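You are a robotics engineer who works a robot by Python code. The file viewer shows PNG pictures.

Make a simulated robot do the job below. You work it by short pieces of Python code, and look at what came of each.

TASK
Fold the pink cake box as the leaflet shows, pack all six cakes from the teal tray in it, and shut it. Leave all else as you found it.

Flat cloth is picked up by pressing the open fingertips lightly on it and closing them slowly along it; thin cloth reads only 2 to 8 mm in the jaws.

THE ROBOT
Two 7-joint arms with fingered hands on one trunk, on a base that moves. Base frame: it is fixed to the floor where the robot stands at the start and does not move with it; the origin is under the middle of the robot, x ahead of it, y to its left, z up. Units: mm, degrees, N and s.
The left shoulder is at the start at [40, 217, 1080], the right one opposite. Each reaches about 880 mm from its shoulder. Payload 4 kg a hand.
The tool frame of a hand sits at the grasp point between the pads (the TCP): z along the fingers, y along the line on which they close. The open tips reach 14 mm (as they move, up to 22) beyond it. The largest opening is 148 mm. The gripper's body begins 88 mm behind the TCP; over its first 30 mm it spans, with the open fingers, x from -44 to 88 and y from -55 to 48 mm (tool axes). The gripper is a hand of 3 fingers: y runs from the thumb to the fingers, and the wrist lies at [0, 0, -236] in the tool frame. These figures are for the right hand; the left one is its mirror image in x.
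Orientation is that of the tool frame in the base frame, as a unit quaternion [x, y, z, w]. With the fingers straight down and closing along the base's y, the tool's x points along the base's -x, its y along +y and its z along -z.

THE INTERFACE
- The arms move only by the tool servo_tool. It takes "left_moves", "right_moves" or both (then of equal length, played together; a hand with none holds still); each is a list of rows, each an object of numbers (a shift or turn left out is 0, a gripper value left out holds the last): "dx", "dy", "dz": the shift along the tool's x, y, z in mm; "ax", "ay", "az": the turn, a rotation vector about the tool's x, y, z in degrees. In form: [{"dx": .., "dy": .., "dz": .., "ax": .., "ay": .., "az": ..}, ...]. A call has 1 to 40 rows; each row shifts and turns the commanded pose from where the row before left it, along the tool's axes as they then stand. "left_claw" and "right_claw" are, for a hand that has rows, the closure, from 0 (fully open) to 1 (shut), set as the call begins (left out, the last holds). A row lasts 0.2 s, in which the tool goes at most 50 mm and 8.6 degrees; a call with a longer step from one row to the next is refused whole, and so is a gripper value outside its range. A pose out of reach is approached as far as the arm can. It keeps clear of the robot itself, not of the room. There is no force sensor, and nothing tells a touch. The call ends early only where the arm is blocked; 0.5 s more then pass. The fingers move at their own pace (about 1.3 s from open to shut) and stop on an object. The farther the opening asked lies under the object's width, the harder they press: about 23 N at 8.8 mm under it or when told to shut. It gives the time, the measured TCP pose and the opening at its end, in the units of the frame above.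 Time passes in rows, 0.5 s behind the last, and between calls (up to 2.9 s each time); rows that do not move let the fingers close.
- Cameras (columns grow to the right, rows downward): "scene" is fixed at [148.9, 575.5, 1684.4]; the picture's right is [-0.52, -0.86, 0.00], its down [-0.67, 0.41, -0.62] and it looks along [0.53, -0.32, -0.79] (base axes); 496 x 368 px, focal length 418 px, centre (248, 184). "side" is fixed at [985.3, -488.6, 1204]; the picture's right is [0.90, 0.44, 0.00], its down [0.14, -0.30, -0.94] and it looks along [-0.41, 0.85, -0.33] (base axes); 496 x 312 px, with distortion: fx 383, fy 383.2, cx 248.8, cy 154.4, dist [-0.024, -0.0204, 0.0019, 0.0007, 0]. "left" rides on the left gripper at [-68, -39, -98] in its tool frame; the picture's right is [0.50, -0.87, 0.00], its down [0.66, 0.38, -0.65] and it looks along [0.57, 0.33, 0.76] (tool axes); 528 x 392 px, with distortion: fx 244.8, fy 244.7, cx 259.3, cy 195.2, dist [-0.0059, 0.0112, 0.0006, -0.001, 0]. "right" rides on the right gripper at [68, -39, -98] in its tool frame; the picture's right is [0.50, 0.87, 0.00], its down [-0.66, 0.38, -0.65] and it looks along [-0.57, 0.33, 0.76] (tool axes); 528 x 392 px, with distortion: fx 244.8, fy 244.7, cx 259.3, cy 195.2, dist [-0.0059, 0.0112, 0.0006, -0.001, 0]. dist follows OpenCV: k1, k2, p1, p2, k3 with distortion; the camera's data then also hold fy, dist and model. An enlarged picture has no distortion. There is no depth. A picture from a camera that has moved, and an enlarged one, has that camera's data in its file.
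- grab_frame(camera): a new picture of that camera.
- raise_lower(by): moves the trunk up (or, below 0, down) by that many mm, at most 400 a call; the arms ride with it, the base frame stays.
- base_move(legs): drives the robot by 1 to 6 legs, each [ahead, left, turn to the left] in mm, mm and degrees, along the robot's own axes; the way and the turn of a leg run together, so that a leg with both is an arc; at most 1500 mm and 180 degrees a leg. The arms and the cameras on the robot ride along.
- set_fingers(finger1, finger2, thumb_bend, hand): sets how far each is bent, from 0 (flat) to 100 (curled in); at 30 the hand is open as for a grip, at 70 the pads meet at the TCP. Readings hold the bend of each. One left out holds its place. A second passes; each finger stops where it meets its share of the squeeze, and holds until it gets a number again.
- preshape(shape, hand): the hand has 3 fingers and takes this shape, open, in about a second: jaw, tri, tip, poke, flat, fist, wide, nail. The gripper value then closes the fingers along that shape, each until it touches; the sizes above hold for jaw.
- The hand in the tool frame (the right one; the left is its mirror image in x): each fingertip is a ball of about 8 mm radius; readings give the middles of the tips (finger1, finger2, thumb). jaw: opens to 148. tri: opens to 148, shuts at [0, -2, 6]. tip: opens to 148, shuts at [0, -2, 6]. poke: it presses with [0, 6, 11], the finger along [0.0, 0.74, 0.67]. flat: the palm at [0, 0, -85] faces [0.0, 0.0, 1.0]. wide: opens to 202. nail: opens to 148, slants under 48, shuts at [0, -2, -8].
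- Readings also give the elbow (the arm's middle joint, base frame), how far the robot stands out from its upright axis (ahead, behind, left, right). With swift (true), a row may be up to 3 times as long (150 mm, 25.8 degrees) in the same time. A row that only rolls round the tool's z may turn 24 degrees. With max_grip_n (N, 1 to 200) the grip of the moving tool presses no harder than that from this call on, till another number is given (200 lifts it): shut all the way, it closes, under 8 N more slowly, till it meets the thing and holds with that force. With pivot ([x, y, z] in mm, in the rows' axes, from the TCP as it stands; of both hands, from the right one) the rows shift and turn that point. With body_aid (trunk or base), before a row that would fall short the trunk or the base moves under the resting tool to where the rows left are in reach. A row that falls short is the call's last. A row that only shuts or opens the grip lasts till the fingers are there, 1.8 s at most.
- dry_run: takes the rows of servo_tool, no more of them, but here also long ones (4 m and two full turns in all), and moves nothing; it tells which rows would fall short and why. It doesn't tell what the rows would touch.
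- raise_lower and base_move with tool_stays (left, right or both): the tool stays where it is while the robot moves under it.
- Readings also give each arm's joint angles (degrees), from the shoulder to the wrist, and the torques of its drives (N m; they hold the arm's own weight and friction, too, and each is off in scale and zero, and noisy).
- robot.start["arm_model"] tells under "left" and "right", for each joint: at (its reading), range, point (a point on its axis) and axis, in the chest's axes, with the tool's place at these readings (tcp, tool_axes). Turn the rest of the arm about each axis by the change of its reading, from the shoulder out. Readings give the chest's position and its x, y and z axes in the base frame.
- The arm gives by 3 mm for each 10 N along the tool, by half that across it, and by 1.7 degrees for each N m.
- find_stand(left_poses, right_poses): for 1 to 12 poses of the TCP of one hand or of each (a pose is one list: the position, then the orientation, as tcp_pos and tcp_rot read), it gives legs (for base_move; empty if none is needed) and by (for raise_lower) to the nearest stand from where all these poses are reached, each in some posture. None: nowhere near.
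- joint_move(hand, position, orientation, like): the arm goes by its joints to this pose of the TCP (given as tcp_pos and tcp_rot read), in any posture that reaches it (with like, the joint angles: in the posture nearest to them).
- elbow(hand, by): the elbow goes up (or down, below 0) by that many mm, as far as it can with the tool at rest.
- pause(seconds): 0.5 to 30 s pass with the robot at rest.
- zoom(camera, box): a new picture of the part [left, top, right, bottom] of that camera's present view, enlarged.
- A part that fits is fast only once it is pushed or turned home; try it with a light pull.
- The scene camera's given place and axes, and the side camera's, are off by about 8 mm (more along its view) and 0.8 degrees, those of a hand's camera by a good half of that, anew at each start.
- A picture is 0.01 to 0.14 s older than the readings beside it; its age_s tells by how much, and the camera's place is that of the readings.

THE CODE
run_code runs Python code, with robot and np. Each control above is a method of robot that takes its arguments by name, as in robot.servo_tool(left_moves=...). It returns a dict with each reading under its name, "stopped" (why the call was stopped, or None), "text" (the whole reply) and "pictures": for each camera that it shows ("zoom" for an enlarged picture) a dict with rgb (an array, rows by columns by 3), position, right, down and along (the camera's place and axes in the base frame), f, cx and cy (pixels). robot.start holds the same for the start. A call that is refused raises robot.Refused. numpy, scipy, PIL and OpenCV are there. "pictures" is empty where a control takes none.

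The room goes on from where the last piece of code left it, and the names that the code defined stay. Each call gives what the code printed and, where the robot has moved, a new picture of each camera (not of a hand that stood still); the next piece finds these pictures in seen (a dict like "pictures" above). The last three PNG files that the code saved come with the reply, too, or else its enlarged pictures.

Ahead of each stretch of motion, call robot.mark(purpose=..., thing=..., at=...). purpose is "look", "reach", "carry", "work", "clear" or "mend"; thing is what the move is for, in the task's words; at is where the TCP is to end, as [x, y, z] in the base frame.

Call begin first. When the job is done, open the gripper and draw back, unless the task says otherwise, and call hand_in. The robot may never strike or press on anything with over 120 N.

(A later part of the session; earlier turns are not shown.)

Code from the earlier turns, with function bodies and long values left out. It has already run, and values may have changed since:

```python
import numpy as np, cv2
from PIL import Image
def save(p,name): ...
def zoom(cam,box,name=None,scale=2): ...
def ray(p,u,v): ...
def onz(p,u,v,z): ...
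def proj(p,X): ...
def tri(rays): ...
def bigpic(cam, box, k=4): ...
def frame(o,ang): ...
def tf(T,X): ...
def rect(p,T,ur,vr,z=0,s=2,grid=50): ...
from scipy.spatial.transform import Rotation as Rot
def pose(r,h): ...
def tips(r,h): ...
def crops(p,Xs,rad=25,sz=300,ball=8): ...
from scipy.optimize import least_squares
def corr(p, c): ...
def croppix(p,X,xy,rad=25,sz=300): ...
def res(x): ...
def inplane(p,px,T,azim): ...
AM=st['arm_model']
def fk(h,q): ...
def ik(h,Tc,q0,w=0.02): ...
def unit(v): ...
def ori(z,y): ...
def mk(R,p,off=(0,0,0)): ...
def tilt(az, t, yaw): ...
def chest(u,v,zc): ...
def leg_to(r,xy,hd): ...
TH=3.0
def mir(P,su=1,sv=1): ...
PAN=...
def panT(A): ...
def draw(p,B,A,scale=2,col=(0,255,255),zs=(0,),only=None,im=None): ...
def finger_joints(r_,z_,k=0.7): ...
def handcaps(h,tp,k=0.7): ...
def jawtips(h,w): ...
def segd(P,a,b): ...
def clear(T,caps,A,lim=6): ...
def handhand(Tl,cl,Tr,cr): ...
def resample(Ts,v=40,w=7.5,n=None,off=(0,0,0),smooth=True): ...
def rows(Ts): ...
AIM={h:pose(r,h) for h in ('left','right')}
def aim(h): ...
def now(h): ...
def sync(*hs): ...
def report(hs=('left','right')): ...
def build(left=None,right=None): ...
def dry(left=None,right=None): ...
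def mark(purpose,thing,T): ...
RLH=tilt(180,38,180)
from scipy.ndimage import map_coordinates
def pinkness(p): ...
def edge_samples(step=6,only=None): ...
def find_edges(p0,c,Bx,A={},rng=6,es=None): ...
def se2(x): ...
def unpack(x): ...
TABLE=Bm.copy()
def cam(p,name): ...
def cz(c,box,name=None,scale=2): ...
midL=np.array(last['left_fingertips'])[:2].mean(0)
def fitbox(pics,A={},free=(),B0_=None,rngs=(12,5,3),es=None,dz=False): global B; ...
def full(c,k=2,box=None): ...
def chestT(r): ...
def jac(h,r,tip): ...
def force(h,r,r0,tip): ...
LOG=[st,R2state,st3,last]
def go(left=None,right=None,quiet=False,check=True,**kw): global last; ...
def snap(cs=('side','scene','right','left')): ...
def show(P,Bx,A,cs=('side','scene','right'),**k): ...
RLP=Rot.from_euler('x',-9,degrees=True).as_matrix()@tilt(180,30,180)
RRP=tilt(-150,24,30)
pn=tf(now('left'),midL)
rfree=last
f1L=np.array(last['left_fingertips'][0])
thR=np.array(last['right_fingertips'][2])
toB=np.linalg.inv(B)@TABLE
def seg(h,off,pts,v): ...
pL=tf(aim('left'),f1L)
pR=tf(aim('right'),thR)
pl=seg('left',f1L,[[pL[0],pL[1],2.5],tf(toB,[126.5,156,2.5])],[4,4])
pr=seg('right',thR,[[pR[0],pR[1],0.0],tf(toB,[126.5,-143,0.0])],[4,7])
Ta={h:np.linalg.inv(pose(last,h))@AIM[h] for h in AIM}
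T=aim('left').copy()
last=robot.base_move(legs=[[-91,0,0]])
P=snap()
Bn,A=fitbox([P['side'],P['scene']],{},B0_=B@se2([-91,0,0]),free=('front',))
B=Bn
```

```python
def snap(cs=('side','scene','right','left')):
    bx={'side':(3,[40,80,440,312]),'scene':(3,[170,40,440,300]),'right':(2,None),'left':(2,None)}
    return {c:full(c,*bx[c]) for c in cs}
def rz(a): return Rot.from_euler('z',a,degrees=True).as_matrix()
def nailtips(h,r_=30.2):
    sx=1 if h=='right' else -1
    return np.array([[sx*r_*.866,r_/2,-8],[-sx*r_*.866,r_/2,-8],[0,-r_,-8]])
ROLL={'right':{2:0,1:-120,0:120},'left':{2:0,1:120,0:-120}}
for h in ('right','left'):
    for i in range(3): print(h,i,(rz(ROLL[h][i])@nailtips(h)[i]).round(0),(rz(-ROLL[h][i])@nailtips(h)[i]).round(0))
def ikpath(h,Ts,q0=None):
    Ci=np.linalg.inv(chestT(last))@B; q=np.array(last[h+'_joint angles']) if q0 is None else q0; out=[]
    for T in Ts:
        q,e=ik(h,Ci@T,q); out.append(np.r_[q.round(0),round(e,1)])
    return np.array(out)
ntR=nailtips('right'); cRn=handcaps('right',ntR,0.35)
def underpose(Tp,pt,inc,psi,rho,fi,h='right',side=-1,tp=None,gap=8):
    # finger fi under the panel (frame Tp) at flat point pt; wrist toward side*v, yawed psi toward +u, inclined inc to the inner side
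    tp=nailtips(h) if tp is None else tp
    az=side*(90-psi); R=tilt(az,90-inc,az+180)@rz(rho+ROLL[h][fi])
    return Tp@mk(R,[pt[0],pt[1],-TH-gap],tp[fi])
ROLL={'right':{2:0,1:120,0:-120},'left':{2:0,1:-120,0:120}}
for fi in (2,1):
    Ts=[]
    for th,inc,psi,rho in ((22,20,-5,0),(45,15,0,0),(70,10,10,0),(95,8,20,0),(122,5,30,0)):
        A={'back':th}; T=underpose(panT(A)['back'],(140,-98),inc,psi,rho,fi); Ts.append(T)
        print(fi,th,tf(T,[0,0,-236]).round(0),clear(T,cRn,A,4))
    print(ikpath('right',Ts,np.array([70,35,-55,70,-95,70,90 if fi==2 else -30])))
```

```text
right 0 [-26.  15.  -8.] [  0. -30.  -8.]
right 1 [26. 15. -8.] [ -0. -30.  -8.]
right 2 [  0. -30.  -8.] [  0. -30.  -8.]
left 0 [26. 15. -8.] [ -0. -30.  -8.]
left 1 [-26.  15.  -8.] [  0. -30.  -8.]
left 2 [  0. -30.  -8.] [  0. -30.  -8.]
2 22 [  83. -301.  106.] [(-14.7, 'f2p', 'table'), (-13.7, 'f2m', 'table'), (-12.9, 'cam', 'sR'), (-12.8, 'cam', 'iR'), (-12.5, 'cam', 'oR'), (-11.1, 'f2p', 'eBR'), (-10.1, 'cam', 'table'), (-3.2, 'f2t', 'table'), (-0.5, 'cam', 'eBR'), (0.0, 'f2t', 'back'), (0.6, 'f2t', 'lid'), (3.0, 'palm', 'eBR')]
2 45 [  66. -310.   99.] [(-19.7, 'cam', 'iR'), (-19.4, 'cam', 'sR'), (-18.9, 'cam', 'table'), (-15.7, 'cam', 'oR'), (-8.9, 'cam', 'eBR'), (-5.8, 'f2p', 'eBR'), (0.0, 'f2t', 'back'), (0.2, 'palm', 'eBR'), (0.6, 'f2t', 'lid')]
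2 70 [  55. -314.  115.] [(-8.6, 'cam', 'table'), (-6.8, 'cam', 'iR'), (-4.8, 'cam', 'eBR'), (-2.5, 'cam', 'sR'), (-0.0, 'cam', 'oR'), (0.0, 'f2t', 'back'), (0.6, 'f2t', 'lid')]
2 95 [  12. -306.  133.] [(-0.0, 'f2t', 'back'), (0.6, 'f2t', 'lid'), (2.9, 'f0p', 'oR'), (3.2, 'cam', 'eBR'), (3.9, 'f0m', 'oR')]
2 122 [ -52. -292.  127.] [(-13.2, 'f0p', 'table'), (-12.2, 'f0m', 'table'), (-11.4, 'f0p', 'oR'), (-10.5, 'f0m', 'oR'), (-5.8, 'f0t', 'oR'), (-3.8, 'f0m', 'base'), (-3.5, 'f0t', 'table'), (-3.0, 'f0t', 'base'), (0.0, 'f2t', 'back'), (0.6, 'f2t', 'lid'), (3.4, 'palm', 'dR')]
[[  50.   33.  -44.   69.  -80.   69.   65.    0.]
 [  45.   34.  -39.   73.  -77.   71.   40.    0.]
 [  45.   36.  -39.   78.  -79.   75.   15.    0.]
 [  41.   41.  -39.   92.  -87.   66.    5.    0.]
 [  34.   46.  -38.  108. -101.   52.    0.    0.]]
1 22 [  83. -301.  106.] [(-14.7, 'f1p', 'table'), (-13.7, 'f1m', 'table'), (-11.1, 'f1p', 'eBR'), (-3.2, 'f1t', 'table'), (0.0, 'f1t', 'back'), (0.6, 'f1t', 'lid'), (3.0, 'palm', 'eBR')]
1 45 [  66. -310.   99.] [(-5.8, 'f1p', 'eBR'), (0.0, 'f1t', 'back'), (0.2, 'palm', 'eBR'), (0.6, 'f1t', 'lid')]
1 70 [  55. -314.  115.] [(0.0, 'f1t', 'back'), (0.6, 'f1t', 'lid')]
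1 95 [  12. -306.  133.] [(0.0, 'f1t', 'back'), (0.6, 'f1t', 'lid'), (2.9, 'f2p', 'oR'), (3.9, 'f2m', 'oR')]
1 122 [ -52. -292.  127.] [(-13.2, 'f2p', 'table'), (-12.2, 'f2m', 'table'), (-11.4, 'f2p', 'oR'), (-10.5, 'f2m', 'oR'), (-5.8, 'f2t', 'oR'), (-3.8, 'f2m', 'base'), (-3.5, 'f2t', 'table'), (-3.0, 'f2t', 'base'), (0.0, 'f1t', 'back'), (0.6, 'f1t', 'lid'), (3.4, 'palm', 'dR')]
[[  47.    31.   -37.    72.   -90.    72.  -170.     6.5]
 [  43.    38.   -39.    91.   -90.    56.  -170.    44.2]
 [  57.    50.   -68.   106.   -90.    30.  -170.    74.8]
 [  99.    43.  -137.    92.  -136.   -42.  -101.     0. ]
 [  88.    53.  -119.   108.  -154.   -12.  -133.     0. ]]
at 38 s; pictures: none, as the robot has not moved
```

```python
from scipy.ndimage import distance_transform_edt
from scipy.optimize import minimize
DM={}
for n,(_,_,_,Pg) in PAN.items():
    Pg=np.array(Pg,float); lo=Pg.min(0)-80; hi=Pg.max(0)+80; sz=((hi-lo)*2).astype(int)+1
    m=np.zeros((sz[0],sz[1]),np.uint8); cv2.fillPoly(m,[((Pg-lo)*2)[:,::-1].round().astype(np.int32)],1)
    DM[n]=(lo,hi,distance_transform_edt(1-m)/2)
def spheres(caps):
    C_=[];R_=[];N_=[]
    for c,a,b,rad in caps:
        k=max(2,int(np.ceil(np.linalg.norm(b-a)/(0.6*rad)))+1)
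        for p in np.linspace(a,b,k): C_.append(p);R_.append(rad);N_.append(c)
    return np.array(C_),np.array(R_,float),np.array(N_)
def dists(T,sp,Ts,tilt_=None,edge=None):
    # T in the (flat) box frame; Ts panel frames; returns names and distance matrix
    X=tf(T,sp[0]); out=[]
    for n,Tp in Ts.items():
        Q=(X-Tp[:3,3])@Tp[:3,:3]; lo,hi,D=DM[n]; Qc=np.clip(Q[:,:2],lo,hi)
        d=map_coordinates(D,((Qc-lo)*2).T,order=1,mode='nearest')+np.linalg.norm(Q[:,:2]-Qc,axis=1)
        out.append(np.hypot(d,Q[:,2]+TH/2)-TH/2-sp[1])
    Q=tf(np.linalg.inv(TABLE)@B,X); du=np.maximum(-153.5-Q[:,0],0); dz=Q[:,2]+TH
    out.append(np.where(du>0,np.hypot(du,np.maximum(dz,0)),dz)-sp[1])
    return list(Ts)+['table'],np.array(out)
def near(T,sp,Ts,lim=5):
    ns,D=dists(T,sp,Ts); o={}
    for i,j in zip(*np.where(D<lim)): k=(str(sp[2][j]),ns[i]); o[k]=min(o.get(k,99),round(float(D[i,j]),1))
    return o
def seesaw(al):
    S=np.eye(4); S[:3,:3]=Rot.from_euler('y',-al,degrees=True).as_matrix(); p=np.array([-153.5,0,-TH]); S[:3,3]=p-S[:3,:3]@p
    M=np.linalg.inv(B)@TABLE; return M@S@np.linalg.inv(M)
def PT(A,al=0): S=seesaw(al); return {k:S@v for k,v in panT(A).items()}
spR=spheres(cRn)
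def optswing(keys,fi,x0,sp=spR):
    TsL=[PT(A,al) for A,al,_ in keys]
    own=np.isin(sp[2],['f%dt'%fi])
    def rs(x):
        x=x.reshape(-1,5); r=[]
        for (A,al,pu),Ts,k in zip(keys,TsL,x):
            T=underpose(Ts['back'],k[:2],*k[2:],fi); ns,D=dists(T,sp,Ts); D=D.copy()
            for n in('back','lid','dR'): D[ns.index(n),own]+=7
            r.append(np.maximum(7-D.min(0),0)); r.append([(k[0]-pu)*0.08,(k[1]+93)*0.4,k[2]*.02,k[3]*.02,(k[4])*.01])
        r.append((np.diff(x,axis=0)*[.1,.2,.1,.1,.06]).ravel())
        return np.concatenate(r)
    s=least_squares(rs,np.array(x0,float).ravel(),diff_step=None,x_scale=5,max_nfev=60); x=s.x.reshape(-1,5)
    return x,[underpose(Ts['back'],k[:2],*k[2:],fi) for Ts,k in zip(TsL,x)],TsL,s.cost
keys=[({'back':-4},20,170),({'back':30},0,165),({'back':45},0,160),({'back':65},0,150),({'back':85},0,140),({'back':105},0,135),({'back':122},0,135)]
for fi in (2,1):
    x,Ts,TsL,c=optswing(keys,fi,[[165,-95,20,0,0],[165,-95,20,0,0],[160,-95,15,5,0],[150,-95,10,10,0],[140,-95,5,20,0],[140,-95,0,25,0],[140,-95,-5,30,0]])
    print(fi,c); print(x)
    for T,Tp in zip(Ts,TsL): print(near(T,spR,Tp,4))
    print(ikpath('right',Ts,np.array([70,35,-55,70,-95,70,90 if fi==2 else 160])))
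```

```text
2 820.2882843393569
[[165.95 -93.26  17.68   3.19  15.37]
 [163.31 -93.97  19.65   5.14  14.71]
 [157.18 -93.38  15.3   12.6   17.69]
 [149.96 -93.54   1.95  18.96  -4.85]
 [145.94 -93.25  -2.74  21.59  -4.99]
 [148.21 -94.22 -11.29  24.59 -13.64]
 [145.33 -97.24 -52.79  12.52 -21.69]]
{('f2t', 'lid'): 0.0}
{('f2t', 'lid'): 0.0}
{('f2t', 'lid'): 0.0}
{('f2t', 'back'): 2.0, ('f2t', 'lid'): 0.0}
{('f2t', 'back'): 0.3, ('f2t', 'lid'): -0.0}
{('f2t', 'back'): 1.1, ('f2t', 'lid'): -0.0}
{('f2t', 'back'): 0.2, ('f2t', 'lid'): -0.0, ('f0m', 'eBR'): -11.1, ('f0t', 'eBR'): -6.4, ('f2t', 'dR'): 3.4, ('f0m', 'oR'): 3.7}
[[  65.    25.   -51.    43.   -81.    92.    66.     0. ]
 [  60.    28.   -48.    55.   -83.    83.    61.     0. ]
 [  59.    30.   -48.    61.   -83.    85.    50.     0. ]
 [  58.    32.   -49.    61.   -82.    95.     2.     0. ]
 [  54.    36.   -47.    74.   -84.    89.    -8.     0. ]
 [  53.    40.   -48.    81.   -88.    87.   -29.     0. ]
 [  78.    20.   -87.    34.  -100.   141.  -114.     0.1]]
1 6.005952428038971
[[166.07 -93.    -1.86  15.25 -19.63]
 [163.56 -93.    -1.94  15.87 -20.18]
 [158.7  -93.    -3.95  16.29 -17.57]
 [153.   -93.01  -6.13  17.36 -15.45]
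 [149.22 -93.06  -8.55  19.13 -13.76]
 [151.34 -93.37 -11.32  21.67 -12.45]
 [162.02 -95.15 -13.61  22.75 -14.5 ]]
{('f1t', 'lid'): 0.0}
{('f1t', 'lid'): 0.0}
{('f1t', 'lid'): 0.0}
{('f1t', 'back'): 3.9, ('f1t', 'lid'): 0.0}
{('f1t', 'back'): 1.6, ('f1t', 'lid'): 0.0}
{('f1t', 'back'): 2.8, ('f1t', 'lid'): 0.0}
{('f1t', 'lid'): 0.0}
[[ 70.   15.  -65.   11.  -75.  127.  113.   28.3]
 [ 70.   15.  -67.   11.  -77.  126.   98.   22.6]
 [ 71.   15.  -69.   11.  -79.  130.   84.    5.7]
 [ 64.   28.  -59.   45.  -76.  108.   94.    0. ]
 [ 59.   35.  -54.   64.  -78.   96.   92.    0. ]
 [ 54.   40.  -51.   80.  -81.   85.   89.    0. ]
 [ 49.   45.  -48.   93.  -85.   75.   83.    0. ]]
at 38 s; pictures: none, as the robot has not moved
```

```python
def shoulder(h): return tf(np.linalg.inv(B)@chestT(last),AM[h]['point'][1])
def optswing(keys,fi,x0,sp=spR,rho0=0):
    TsL=[PT(k[0],k[1]) for k in keys]; own=np.isin(sp[2],['f%dt'%fi]); sh=shoulder('right')
    def rs(x):
        x=x.reshape(-1,5); r=[]
        for (A,al,pu,gap),Ts,k in zip(keys,TsL,x):
            T=underpose(Ts['back'],k[:2],*k[2:],fi,gap=gap); ns,D=dists(T,sp,Ts); D=D.copy()
            for n in('back','lid','dR'): D[ns.index(n),own]+=7
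            D[-1]+=2
            r.append(np.maximum(7-D.min(0),0)); r.append([(k[0]-pu)*0.08,(k[1]+95)*0.3,k[2]*.02,k[3]*.02,(k[4]-rho0)*.04,max(0,np.linalg.norm(tf(T,[0,0,-236])-sh)-612)*0.5])
        r.append((np.diff(x,axis=0)*[.1,.2,.1,.1,.06]).ravel())
        return np.concatenate(r)
    s=least_squares(rs,np.array(x0,float).ravel(),x_scale=5,max_nfev=60); x=s.x.reshape(-1,5)
    return x,[underpose(Ts['back'],k[:2],*k[2:],fi,gap=kk[3]) for Ts,k,kk in zip(TsL,x,keys)],TsL,s.cost
keys=[({'back':-6},15,170,12),({'back':22},0,170,8),({'back':45},0,165,8),({'back':65},0,160,8),({'back':85},0,150,8),({'back':105},0,150,8),({'back':122},0,150,8)]
for fi,rho0 in ((2,10),(1,-25)):
    x,Ts,TsL,c=optswing(keys,fi,[[165,-98,25,-5,rho0],[165,-98,22,0,rho0],[165,-95,15,10,rho0],[160,-95,5,15,rho0],[160,-95,-5,20,rho0/2-5],[165,-95,-10,25,-10],[170,-95,-12,28,-12]],rho0=rho0)
    print(fi,c); print(x)
    for T,Tp in zip(Ts,TsL): print(near(T,spR,Tp,5))
    print(ikpath('right',Ts,np.array([70,35,-55,70,-95,70,90 if fi==2 else 160])))
spLc=spheres(handcaps('left',jawtips('left',8))); midC=jawtips('left',8)[:2].mean(0)
for az,t,yaw in ((180,40,180),(165,42,165),(150,45,150)):
    H1=mk(tilt(az,t,yaw),[-68,0,8],midC); H2=mk(tilt(az,t,yaw),[-8,0,8],midC)
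    print(az,ikpath('left',[H1,H2]),near(H2,spLc,PT({'back':122,'lid':8}),8))
```

```text
2 7.9250079615125575
[[165.33 -96.15  29.85  -1.9    7.87]
 [163.56 -98.35  32.18  -0.88   5.79]
 [162.05 -96.    23.92   4.27  10.74]
 [159.64 -95.53  17.26  10.7   15.07]
 [157.01 -95.71   0.15  15.64  -2.5 ]
 [158.87 -95.63  -3.97  15.93   2.75]
 [166.41 -96.77  -6.87  16.31   7.7 ]]
{('f2t', 'lid'): 4.0}
{('f2t', 'lid'): 0.0, ('f2t', 'dR'): 2.4, ('f2p', 'table'): 4.2}
{('f2t', 'lid'): 0.0, ('f2t', 'dR'): 3.9}
{('f2t', 'lid'): 0.0, ('f2t', 'dR'): 4.6}
{('f2t', 'lid'): -0.0, ('f2t', 'dR'): 4.5}
{('f2t', 'lid'): -0.0, ('f2t', 'dR'): 4.6}
{('f2t', 'lid'): -0.0, ('f2t', 'dR'): 3.7}
[[ 65.  27. -55.  53. -87.  81.  81.   0.]
 [ 60.  32. -53.  67. -91.  70.  80.   0.]
 [ 53.  35. -45.  77. -85.  66.  64.   0.]
 [ 49.  38. -42.  83. -83.  67.  47.   0.]
 [ 50.  37. -43.  77. -80.  83.  -4.   0.]
 [ 45.  40. -40.  87. -81.  78. -12.   0.]
 [ 40.  44. -38.  96. -82.  72. -17.   0.]]
1 5.694881221366427
[[166.13 -95.93  25.63 -11.19 -20.61]
 [163.48 -97.67  23.93 -11.67 -27.11]
 [162.56 -95.67  15.5   -3.7  -24.87]
 [160.06 -95.18   7.69   4.16 -22.57]
 [157.6  -95.1    0.17  12.21 -19.2 ]
 [158.38 -95.24  -7.2   19.21 -16.92]
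 [161.45 -95.91 -13.55  23.47 -14.73]]
{('f1t', 'lid'): 4.0, ('f1p', 'table'): 4.9}
{('f1t', 'lid'): 0.0, ('f1t', 'dR'): 2.9, ('f1p', 'table'): 4.5}
{('f1t', 'lid'): 0.0, ('f1t', 'dR'): 4.5}
{('f1t', 'lid'): 0.0, ('f1t', 'dR'): 4.9}
{('f1t', 'lid'): 0.0, ('f1t', 'dR'): 5.0}
{('f1t', 'lid'): 0.0, ('f1t', 'dR'): 4.9}
{('f1t', 'lid'): 0.0, ('f1t', 'dR'): 4.4}
[[ 78.   38.  -97.   68.  -33.   46.  170.    0.1]
 [ 69.   41.  -87.   75.  -34.   38.  153.    0. ]
 [ 61.   42.  -74.   74.  -34.   51.  121.    0. ]
 [ 61.   42.  -72.   72.  -40.   64.   99.    0. ]
 [ 63.   44.  -73.   74.  -47.   70.   85.    0. ]
 [ 65.   47.  -75.   83.  -55.   66.   79.    0. ]
 [ 66.   51.  -76.   93.  -63.   59.   78.    0. ]]
180 [[ 104.   -2. -123.  129. -162.  100.  109.    0.]
 [ 103.    3. -123.  119. -158.   91.  101.    0.]] {('f0m', 'base'): 3.7, ('f0t', 'base'): 0.0, ('f1m', 'base'): 3.7, ('f1t', 'base'): 0.0, ('f2p', 'lid'): 7.5, ('cam', 'lid'): 0.1, ('f0m', 'table'): 6.7, ('f0t', 'table'): 3.0, ('f1m', 'table'): 6.7, ('f1t', 'table'): 3.0}
165 [[ 119.   -10.  -139.   133.  -162.    73.   127.    11.2]
 [ 115.    -2.  -138.   124.  -162.    67.   117.     3.5]] {('f0m', 'base'): 3.2, ('f0t', 'base'): 0.0, ('f1m', 'base'): 3.2, ('f1t', 'base'): 0.0, ('cam', 'lid'): -11.2, ('cam', 'dL'): 6.9, ('f0m', 'table'): 6.2, ('f0t', 'table'): 3.0, ('f1m', 'table'): 6.2, ('f1t', 'table'): 3.0}
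150 [[ 105.    14.  -124.   132.  -162.    73.    87.    31.3]
 [ 100.    19.  -120.   123.  -162.    67.    77.    18. ]] {('f0m', 'base'): 2.4, ('f0t', 'base'): 0.0, ('f1m', 'base'): 2.4, ('f1t', 'base'): 0.0, ('cam', 'lid'): -18.9, ('cam', 'dL'): -0.5, ('f0m', 'table'): 5.4, ('f0t', 'table'): 3.0, ('f1m', 'table'): 5.6, ('f1t', 'table'): 3.0}
at 38 s; pictures: none, as the robot has not moved
```

```python
sync('left','right')
RLH=tilt(188,40,188); thR=ntR[2]
x,Ts,TsL,c=optswing(keys,2,[[165,-98,25,-5,10],[165,-98,22,0,10],[165,-95,15,10,10],[160,-95,5,15,5],[160,-95,-5,20,0],[165,-95,-10,25,-10],[170,-95,-12,28,-12]],rho0=10); XS=x
SB=Ts[0].copy(); SB[1,3]-=72; SB[2,3]+=4
for al in (0,8,15,19): print(al,near(SB,spR,PT({'back':-6 if al>6 else 0},al),8))
print(tf(SB,thR))
aL=aim('left'); aR=aim('right'); up=lambda T,d:mk(T[:3,:3],T[:3,3]+np.array(d,float))
pl=resample([aL,up(aL,[-3,0,28]),mk(tilt(185,36,185),[40,50,60],midC),mk(RLH,[-68,0,30],midC),mk(RLH,[-68,0,15],midC)],v=[16,40,35,10],off=midC)
pr=resample([aR,up(aR,[0,0,28]),up(SB,[0,-15,25]),SB],v=[16,20,12],off=thR,n=len(pl)-1)
print([near(T,spR,PT({}),4) for T in pr[2:]])
mark('reach','pink cake box',pl[-1])
dry(pl,pr)
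go(pl[:3],pr[:3],quiet=True)
go(pl[2:],pr[2:],left_claw=0.94,right_claw=0.70)
sync('left','right'); lfree=last
```

```text
0 {}
8 {}
15 {}
19 {('f1t', 'dR'): 1.4}
[ 162.32 -168.24   29.88]
[{}, {}, {}, {}, {}, {}, {}, {}, {}, {}, {}, {}]
13 rows: every row is in reach
left fingertips at the last pose, as now bent (base frame): [[504.0, 80.0, 865.0], [550.0, -10.0, 864.0], [586.0, 66.0, 920.0]]
right fingertips at the last pose, as now bent (base frame): [[760.0, -11.0, 934.0], [849.0, 12.0, 937.0], [816.0, -36.0, 867.0]]
t 43.1
left tcp [-66.    0.4  22.2] off aim [ 1.3  0.3 -1.2] [-0.2  0.2 -0.3] w 9.2 bend [68.0, 68.0, 67.0]
   tips [[-68.1, 11.4, 14.2], [-64.6, -9.2, 14.2], [-52.1, 1.9, 26.6]] q [102.9, -2.5, -119.2, 127.3, -159.8, 108.4, 108.2] 
   tq [13.97, 1.5, 5.1, -0.17, -0.47, 0.17, -0.11] tool tips [[-11.2, 5.6, 5.8], [9.7, 5.1, 6.2], [0.4, -13.5, 5.6]]
right tcp [ 162.  -146.2   49.5] off aim [-1.6  0.6 -3. ] [ 0.1  0.1 -0.2] w 46.5 bend [62.0, 62.0, 50.0]
   tips [[135.0, -144.0, 65.1], [187.2, -148.5, 67.9], [160.4, -168.0, 26.3]] q [66.7, 33.3, -57.7, 49.7, -82.7, 87.8, 72.5] 
   tq [21.13, 3.18, 5.26, 2.39, 0.86, 0.15, -0.02] tool tips [[26.6, 14.2, -8.2], [-25.8, 15.6, -8.3], [0.2, -30.8, -8.1]]
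at 43 s; pictures: scene, right, left, side
```

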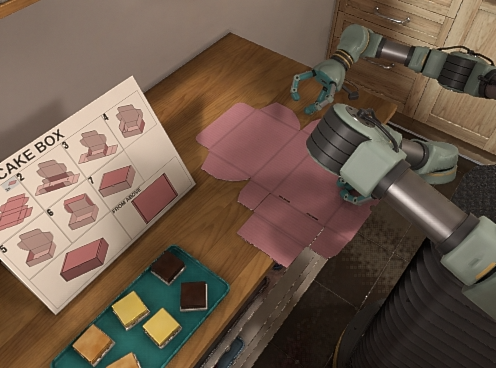

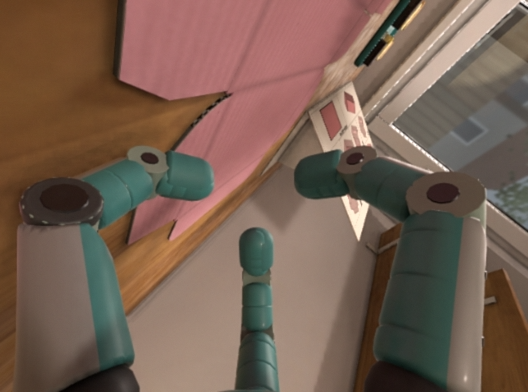

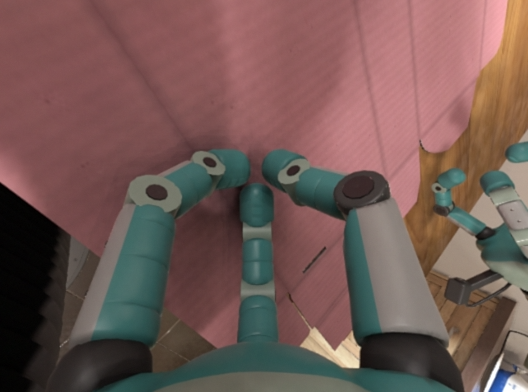

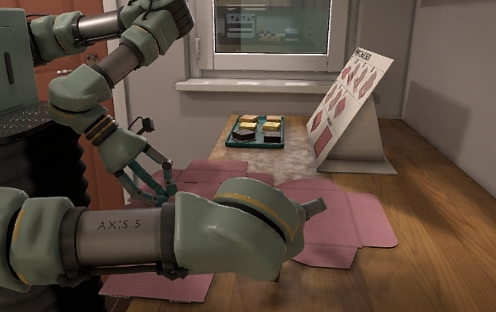

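```python
midC=np.array(last['left_fingertips'])[:2].mean(0)
p0=tf(aim('left'),midC)
pl=seg('left',midC,[[p0[0],p0[1],9],[p0[0]-1.6,p0[1],-2]],[5,2.2])
mark('work','pink cake box',pl[-1])
go(left=pl)
P=snap()
def draw2(p,Ts,only=None,col=(0,255,255),zs=(0,),scale=1,im=None):
    if im is None: im=cv2.resize(p['rgb'].astype(np.uint8),None,fx=scale,fy=scale,interpolation=cv2.INTER_CUBIC)
    for n,(_,_,_,Pg) in PAN.items():
        if only and n not in only: continue
        z=0 if tf(np.linalg.inv(B@Ts[n]),p['position'])[2]>0 else -TH
        X=tf(B@Ts[n],np.c_[np.array(Pg,float),np.full(len(Pg),z)]); dep=(X-p['position'])@p['along']; uv=proj(p,X)*scale-0.5
        for i in range(len(Pg)):
            j=(i+1)%len(Pg)
            if dep[i]>15 and dep[j]>15: cv2.line(im,tuple((uv[i]*8).round().astype(int).tolist()),tuple((uv[j]*8).round().astype(int).tolist()),col,1,cv2.LINE_AA,3)
    return im
def show(P,Ts,cs=('side','scene','right'),**k):
    for n,c in zip('abc',cs): Image.fromarray(draw2(P[c],Ts,**k)).save(n+'.png')
show(P,PT({'back':-6,'lid':-3},14))
```

```text
t 45.1
left tcp [-67.4   0.9   7.6] off aim [0.2 0.5 1.6] [-0.1  0.   0.1] w 9.0 bend [68.0, 68.0, 67.0]
   tips [[-69.9, 10.4, -1.1], [-66.0, -8.7, -0.4], [-53.5, 2.4, 12.0]] q [101.5, -3.7, -121.7, 126.6, -161.5, 107.5, 110.4] 
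   tq [13.02, 0.57, 4.98, 0.63, 0.03, 0.18, -0.08] tool tips [[-9.8, 6.5, 5.9], [9.7, 5.1, 6.2], [0.4, -13.5, 5.6]]
at 45 s; pictures: scene, left, side, a.png, b.png, c.png
```

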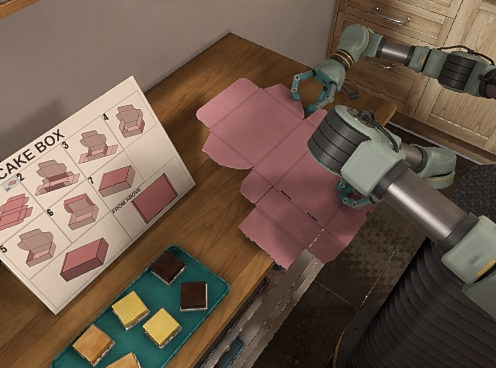

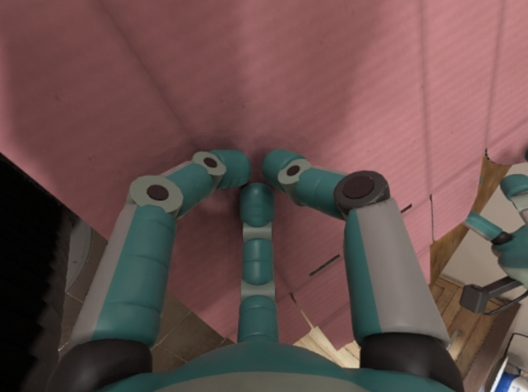

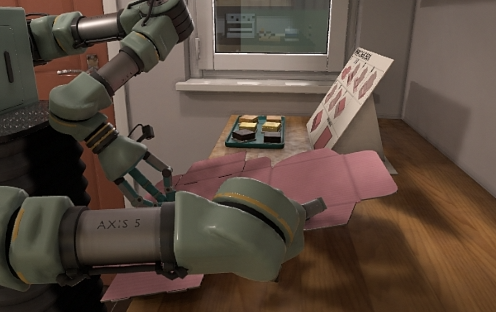

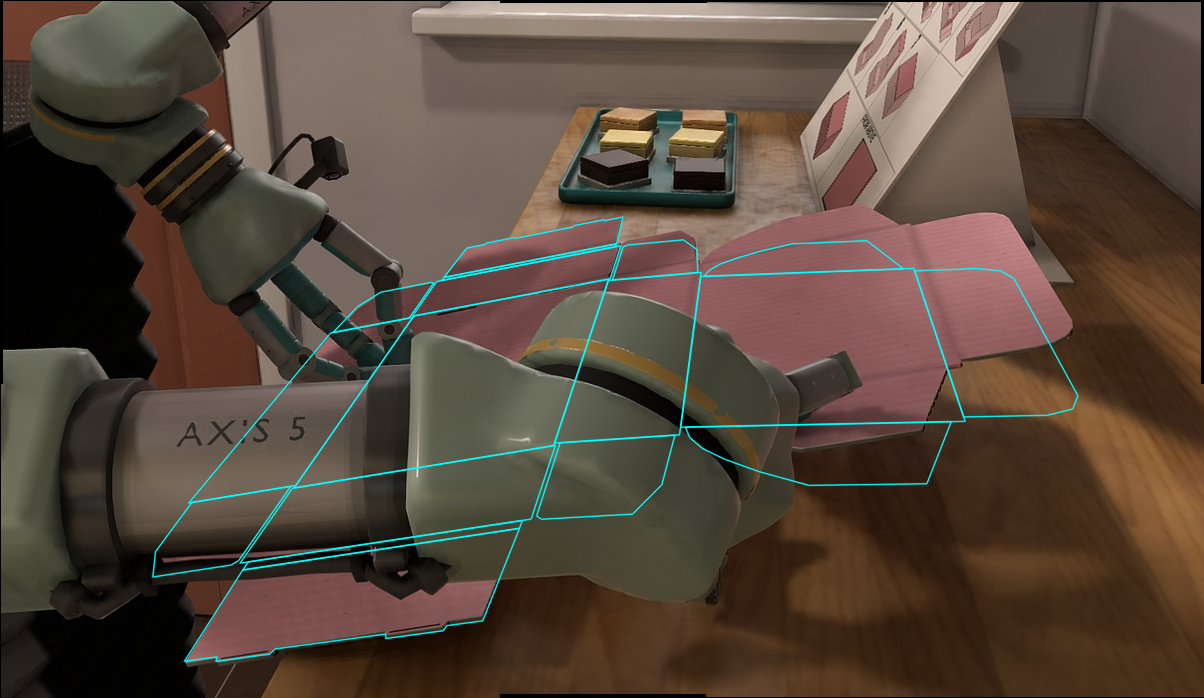

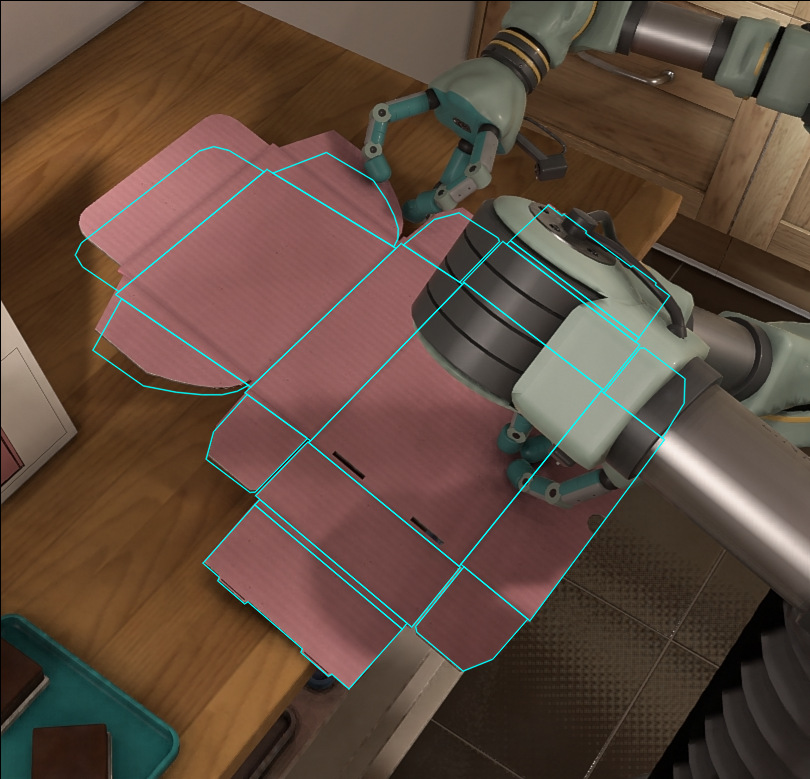

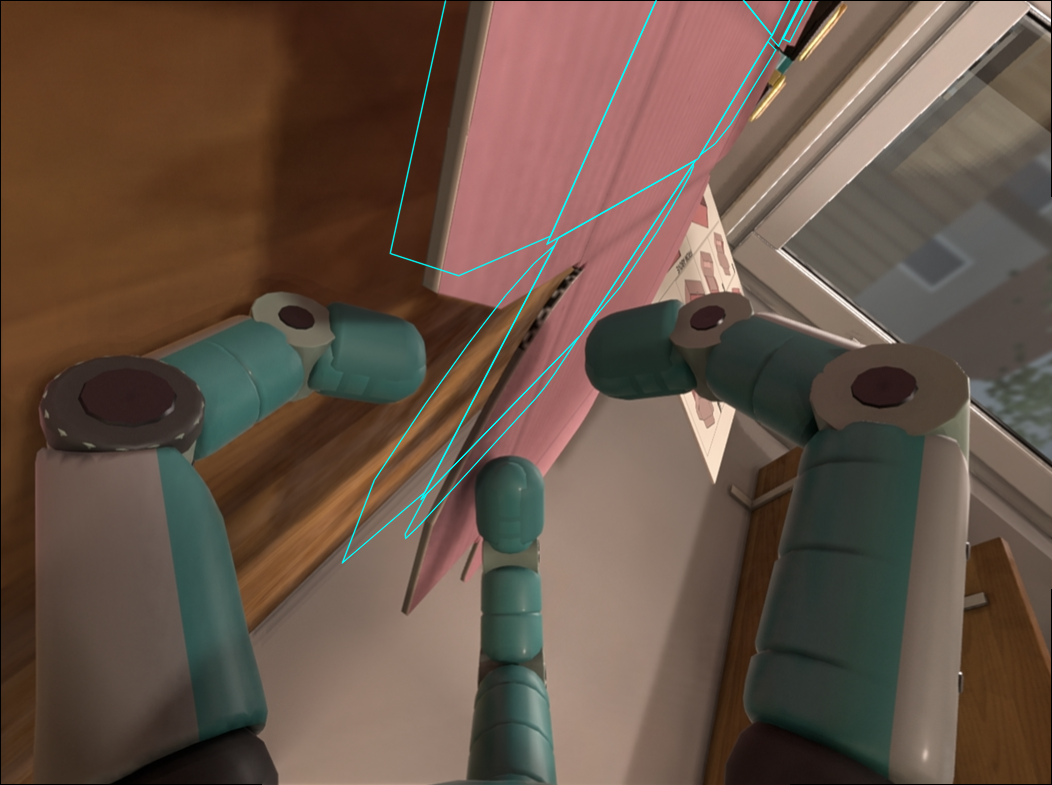

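```python
Bn,A=fitbox([P['side'],P['scene'],P['right']],{'back':-1},free=('back','lid','dR','tuck','front'),B0_=B@seesaw(14),rngs=(6,4,3))
print(np.linalg.inv(B@seesaw(14))@Bn)
Tt={k:np.linalg.inv(B)@Bn@v for k,v in panT(A).items()}
print('card at 165',tf(Tt['lid'],[165,-100,-3]),'thumb',tf(now('right'),thR),near(now('right'),spR,Tt,8))
show(P,Tt,('right',))
```

```text
box on table [-124.5    8. ] -1.64 [(134, 0.48), (194, 0.34), (74, 0.68)] {'back': 4.1, 'lid': -4.7, 'dR': -0.4, 'tuck': 0.7, 'front': -1.3}
[[ 1.   -0.    0.    0.3 ]
 [ 0.    1.   -0.   -0.22]
 [-0.   -0.    1.   -0.  ]
 [ 0.    0.    0.    1.  ]]
card at 165 [ 158.31 -100.37   48.06] thumb [ 160.4  -168.09   27.11] {('f1t', 'dR'): 2.0, ('f2p', 'table'): 6.3, ('f2m', 'table'): 7.3}
at 45 s; pictures: a.png
```

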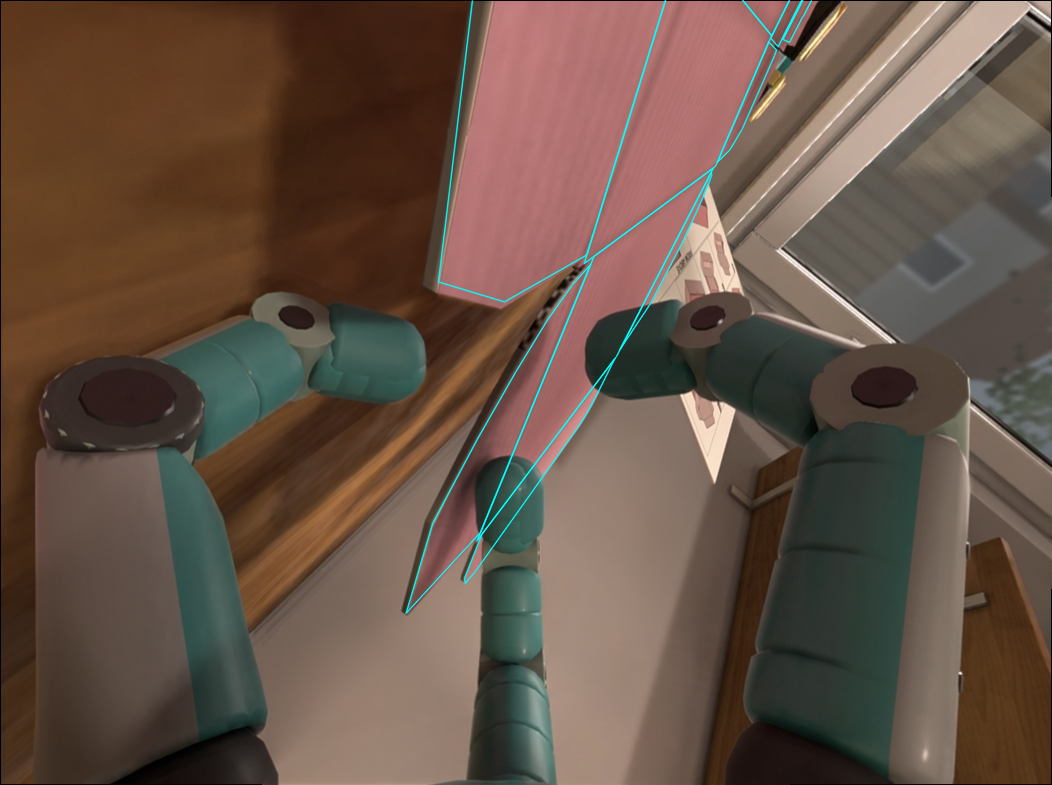

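```python
keys=[({'back':0},15,168,12),({'back':28},0,170,8),({'back':45},0,165,8),({'back':65},0,160,8),({'back':85},0,150,8),({'back':105},0,150,8),({'back':122},0,150,8)]
XS,Ts,TsL,c=optswing(keys,2,XS,rho0=10); print(XS)
print(tf(Ts[0],thR),tf(Ts[1],thR),near(Ts[0],spR,Tt,6))
pr=resample([aim('right'),Ts[0]],v=14,off=thR)
print([near(T,spR,Tt,3) for T in pr])
mark('reach','pink cake box lid',pr[-1])
go(right=pr)
p0=tf(aim('left'),midC)
pl=resample([aim('left')]+[mk(RLH,p,midC) for p in ([p0[0]+1,0,12],[-40,0,24],[-9,0,20],[-7,0,0.0])],v=[6,20,20,4],off=midC)
k=len(pl)-6
pr=[Ts[0]]*k+resample([Ts[0],Ts[1]],n=5,off=thR)
mark('work','pink cake box back wall',pl[-1])
go(pl,pr)
print(force('left',last,lfree,midC))
P=snap()
Bn,A=fitbox([P['side'],P['scene'],P['right']],{'back':28},free=('back','lid','dR','tuck'),rngs=(10,5,3))
B=Bn; show(P,PT(A))
```

```text
[[165.97 -95.19  22.31   0.57  12.86]
 [165.81 -95.64  19.84   4.55  14.21]
 [163.4  -95.46  15.05  10.47  17.94]
 [160.27 -95.59  -0.89  15.15  -1.51]
 [157.31 -95.29  -3.9   15.33   2.12]
 [159.02 -95.5   -5.83  15.64   4.93]
 [166.51 -96.69  -6.95  16.19   7.66]]
[162.48 -95.28  35.51] [159.76 -95.64  32.28] {('f2t', 'lid'): 5.2}
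[{('f1t', 'dR'): 1.6}, {}, {}, {}, {}, {}, {}]
t 47.0
right tcp [165.5 -76.7  60.8] off aim [3.  0.2 0.1] [-0.3 -0.   0.3] w 46.2 bend [62.0, 62.0, 50.0]
   tips [[137.9, -77.2, 75.6], [190.1, -80.4, 79.7], [165.4, -95.6, 35.2]] q [64.6, 27.1, -54.6, 49.5, -79.3, 83.3, 72.5] 
   tq [20.49, 2.71, 5.56, 2.28, 0.99, 0.11, 0.0] tool tips [[26.6, 14.2, -8.2], [-25.8, 15.6, -8.3], [0.2, -30.8, -8.1]]
t 49.9
left tcp [-9.2 -1.1 14.6] off aim [-2.5 -0.4  6.6] [ 0.1 -0.2  0.3] w 10.1 bend [70.0, 70.0, 67.0]
   tips [[-9.0, 9.6, 11.0], [-7.2, -10.5, 10.2], [4.6, 0.5, 19.1]] q [101.0, 0.5, -120.1, 116.9, -158.5, 100.4, 101.7] 
   tq [9.57, 2.07, 2.36, -2.25, 0.36, -0.41, -0.04] tool tips [[-10.5, 1.0, 3.9], [9.6, 2.4, 3.8], [0.4, -13.5, 5.6]]
right tcp [154.9 -78.1  58.6] off aim [ 1.5 -0.5  1.6] [-0.3 -0.1  0.1] w 46.2 bend [62.0, 62.0, 50.0]
   tips [[125.0, -80.7, 67.5], [175.4, -80.5, 82.1], [162.3, -95.8, 32.4]] q [61.8, 28.6, -52.7, 53.6, -78.5, 81.2, 61.5] 
   tq [20.53, 3.46, 6.11, 3.87, 1.54, 0.74, -0.06] tool tips [[26.6, 14.2, -8.2], [-25.8, 15.6, -8.3], [-0.6, -31.7, -7.0]]
(array([-6.95,  0.85, 14.6 ]), array([ 0.1,  0.1,  0.5, -0.8,  0.4, -0. ,  0.1]))
box on table [-118.7    7.7] -1.67 [(86, 0.45), (138, 0.5), (70, 0.39)] {'back': 31.6, 'lid': -11.6, 'dR': -1.3, 'tuck': -0.7}
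at 50 s; pictures: scene, right, left, side, a.png, b.png, c.png
```

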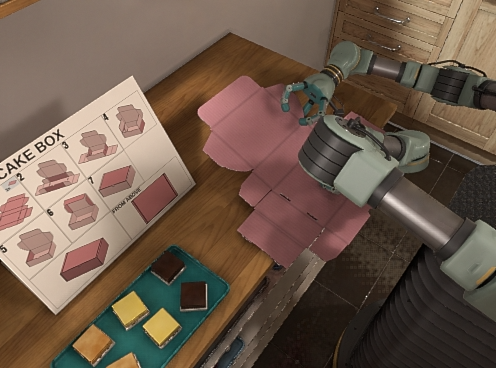

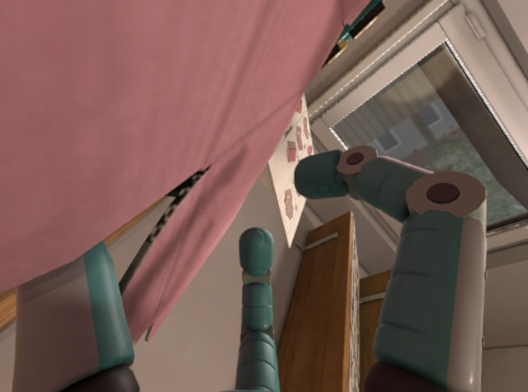

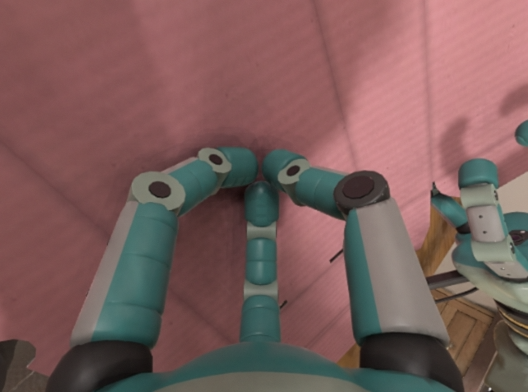

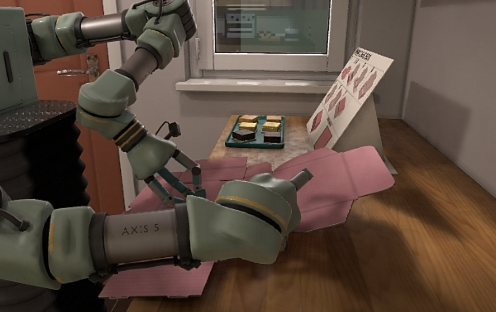

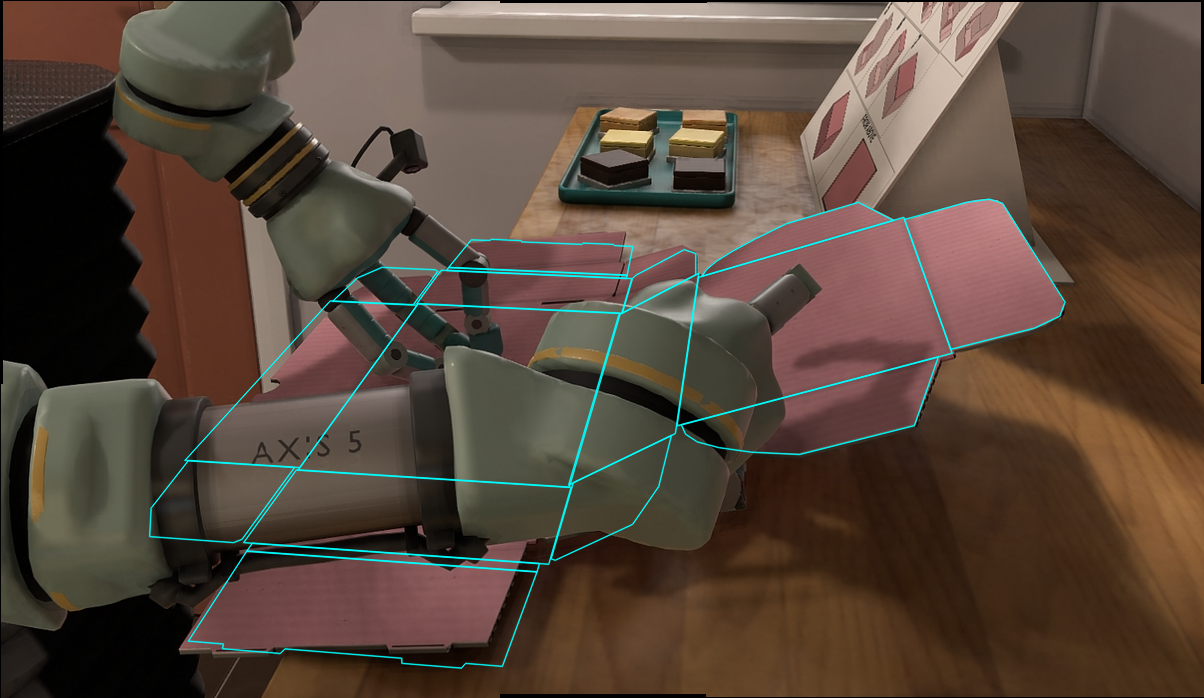

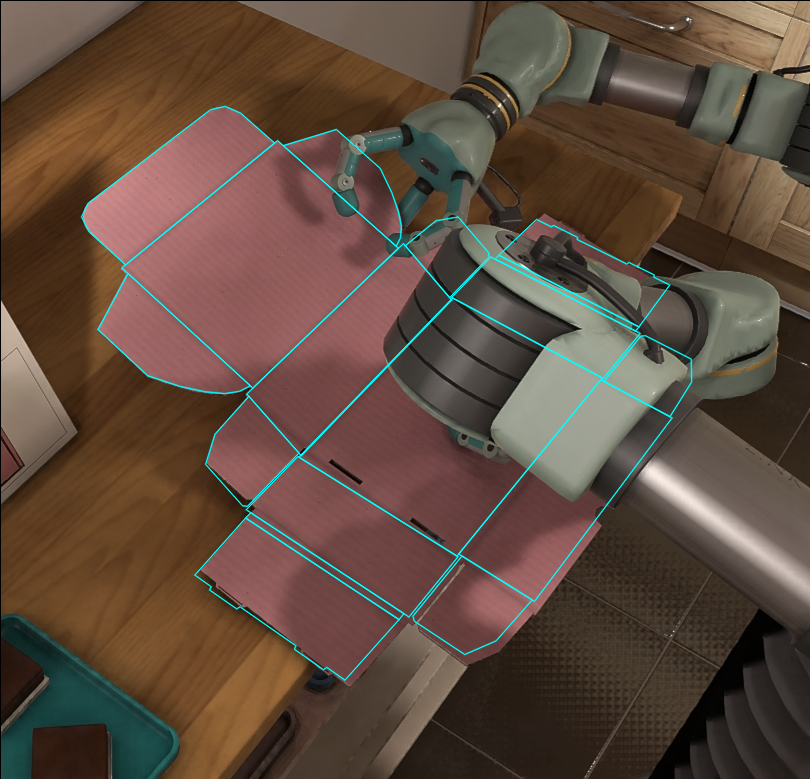

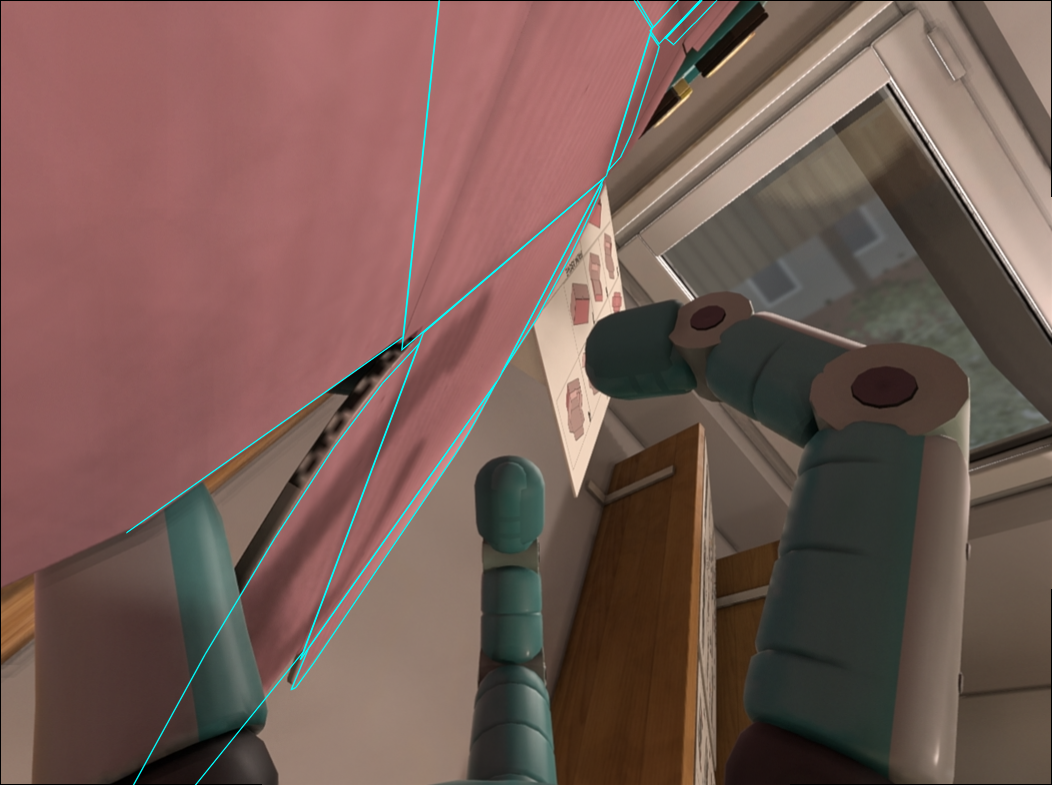

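```python
def seesawB(Bx,al):
    S=np.eye(4); S[:3,:3]=Rot.from_euler('y',-al,degrees=True).as_matrix(); p=np.array([-153.5,0,-TH]); S[:3,3]=p-S[:3,:3]@p
    return TABLE@S@np.linalg.inv(TABLE)@Bx
def fit(pics,A,free=(),B0_=None,rngs=(8,5,3),es=None,pw=(10,10,3)):
    Bx=(B if B0_ is None else B0_).copy(); A=dict(A)
    for rng in rngs:
        Es=[find_edges(p,np.zeros(6),seesawB(Bx,A.get('al',0)),A,rng,es) for p in pics]
        Es=[(np.array([e[0] for e in Ev]),)+tuple(np.array([e[i] for e in Ev]) for i in (1,2,3,4)) if Ev else None for Ev in Es]
        def rs(x,parts=False):
            An=dict(A); An.update({k:A.get(k,0)+x[3+i] for i,k in enumerate(free)}); Bn=seesawB(Bx@se2(x[:3]),An.get('al',0)); Ts=panT(An); out=[]
            for p,Ev in zip(pics,Es):
                if Ev is None: continue
                X=np.zeros_like(Ev[1])
                for n in set(Ev[0]): X[Ev[0]==n]=tf(Bn@Ts[n],Ev[1][Ev[0]==n])
                e=((proj(p,X)-Ev[2])*Ev[3]).sum(1)/Ev[4]
                out.append(e if parts else np.sign(e)*np.sqrt(2*np.log1p((e/1.0)**2)))
            return out if parts else np.r_[np.concatenate(out),x[:3]/pw,x[3:]/8]
        s=least_squares(rs,np.zeros(3+len(free))); q=[(len(e),round(float(np.median(abs(e))),2)) for e in rs(s.x,True)]
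        Bx=Bx@se2(s.x[:3]); A.update({k:round(A.get(k,0)+float(s.x[3+i]),1) for i,k in enumerate(free)})
    D=np.linalg.inv(TABLE)@Bx; print('box on table',D[:2,3].round(1),round(np.degrees(np.arctan2(D[1,0],D[0,0])),2),q,A)
    return Bx,A
def PT(A,al=None): S=seesaw(A.get('al',0) if al is None else al); return {k:S@v for k,v in panT(A).items()}
Bn,A=fit([P['side'],P['scene'],P['right']],{'al':7,'back':13},free=('al','back','lid','dR','tuck'),B0_=TABLE@se2([-123,8,-1.6]))
B=Bn; report(); show(P,PT(A),('side','left'))
```

```text
box on table [-123.7    8.4] -1.72 [(133, 0.4), (198, 0.3), (78, 0.4)] {'al': 7.2, 'back': 12.0, 'lid': 0.8, 'dR': -0.6, 'tuck': -0.5}
left tcp [-8.6 -1.2 14.6] off aim [-2.5 -0.4  6.6] [ 0.1 -0.2  0.3] w 10.1 bend [70.0, 70.0, 67.0]
   tips [[-8.4, 9.4, 11.0], [-6.6, -10.6, 10.2], [5.2, 0.4, 19.1]] q [101.0, 0.5, -120.1, 116.9, -158.5, 100.4, 101.7] 
   tq [9.57, 2.07, 2.36, -2.25, 0.36, -0.41, -0.04] tool tips [[-10.5, 1.0, 3.9], [9.6, 2.4, 3.8], [0.4, -13.5, 5.6]]
right tcp [155.6 -78.   58.6] off aim [ 1.5 -0.5  1.6] [-0.2 -0.1  0.1] w 46.2 bend [62.0, 62.0, 50.0]
   tips [[125.7, -80.6, 67.5], [176.1, -80.3, 82.1], [163.1, -95.6, 32.4]] q [61.8, 28.6, -52.7, 53.6, -78.5, 81.2, 61.5] 
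   tq [20.53, 3.46, 6.11, 3.87, 1.54, 0.74, -0.06] tool tips [[26.6, 14.2, -8.2], [-25.8, 15.6, -8.3], [-0.6, -31.7, -7.0]]
at 50 s; pictures: a.png, b.png
```

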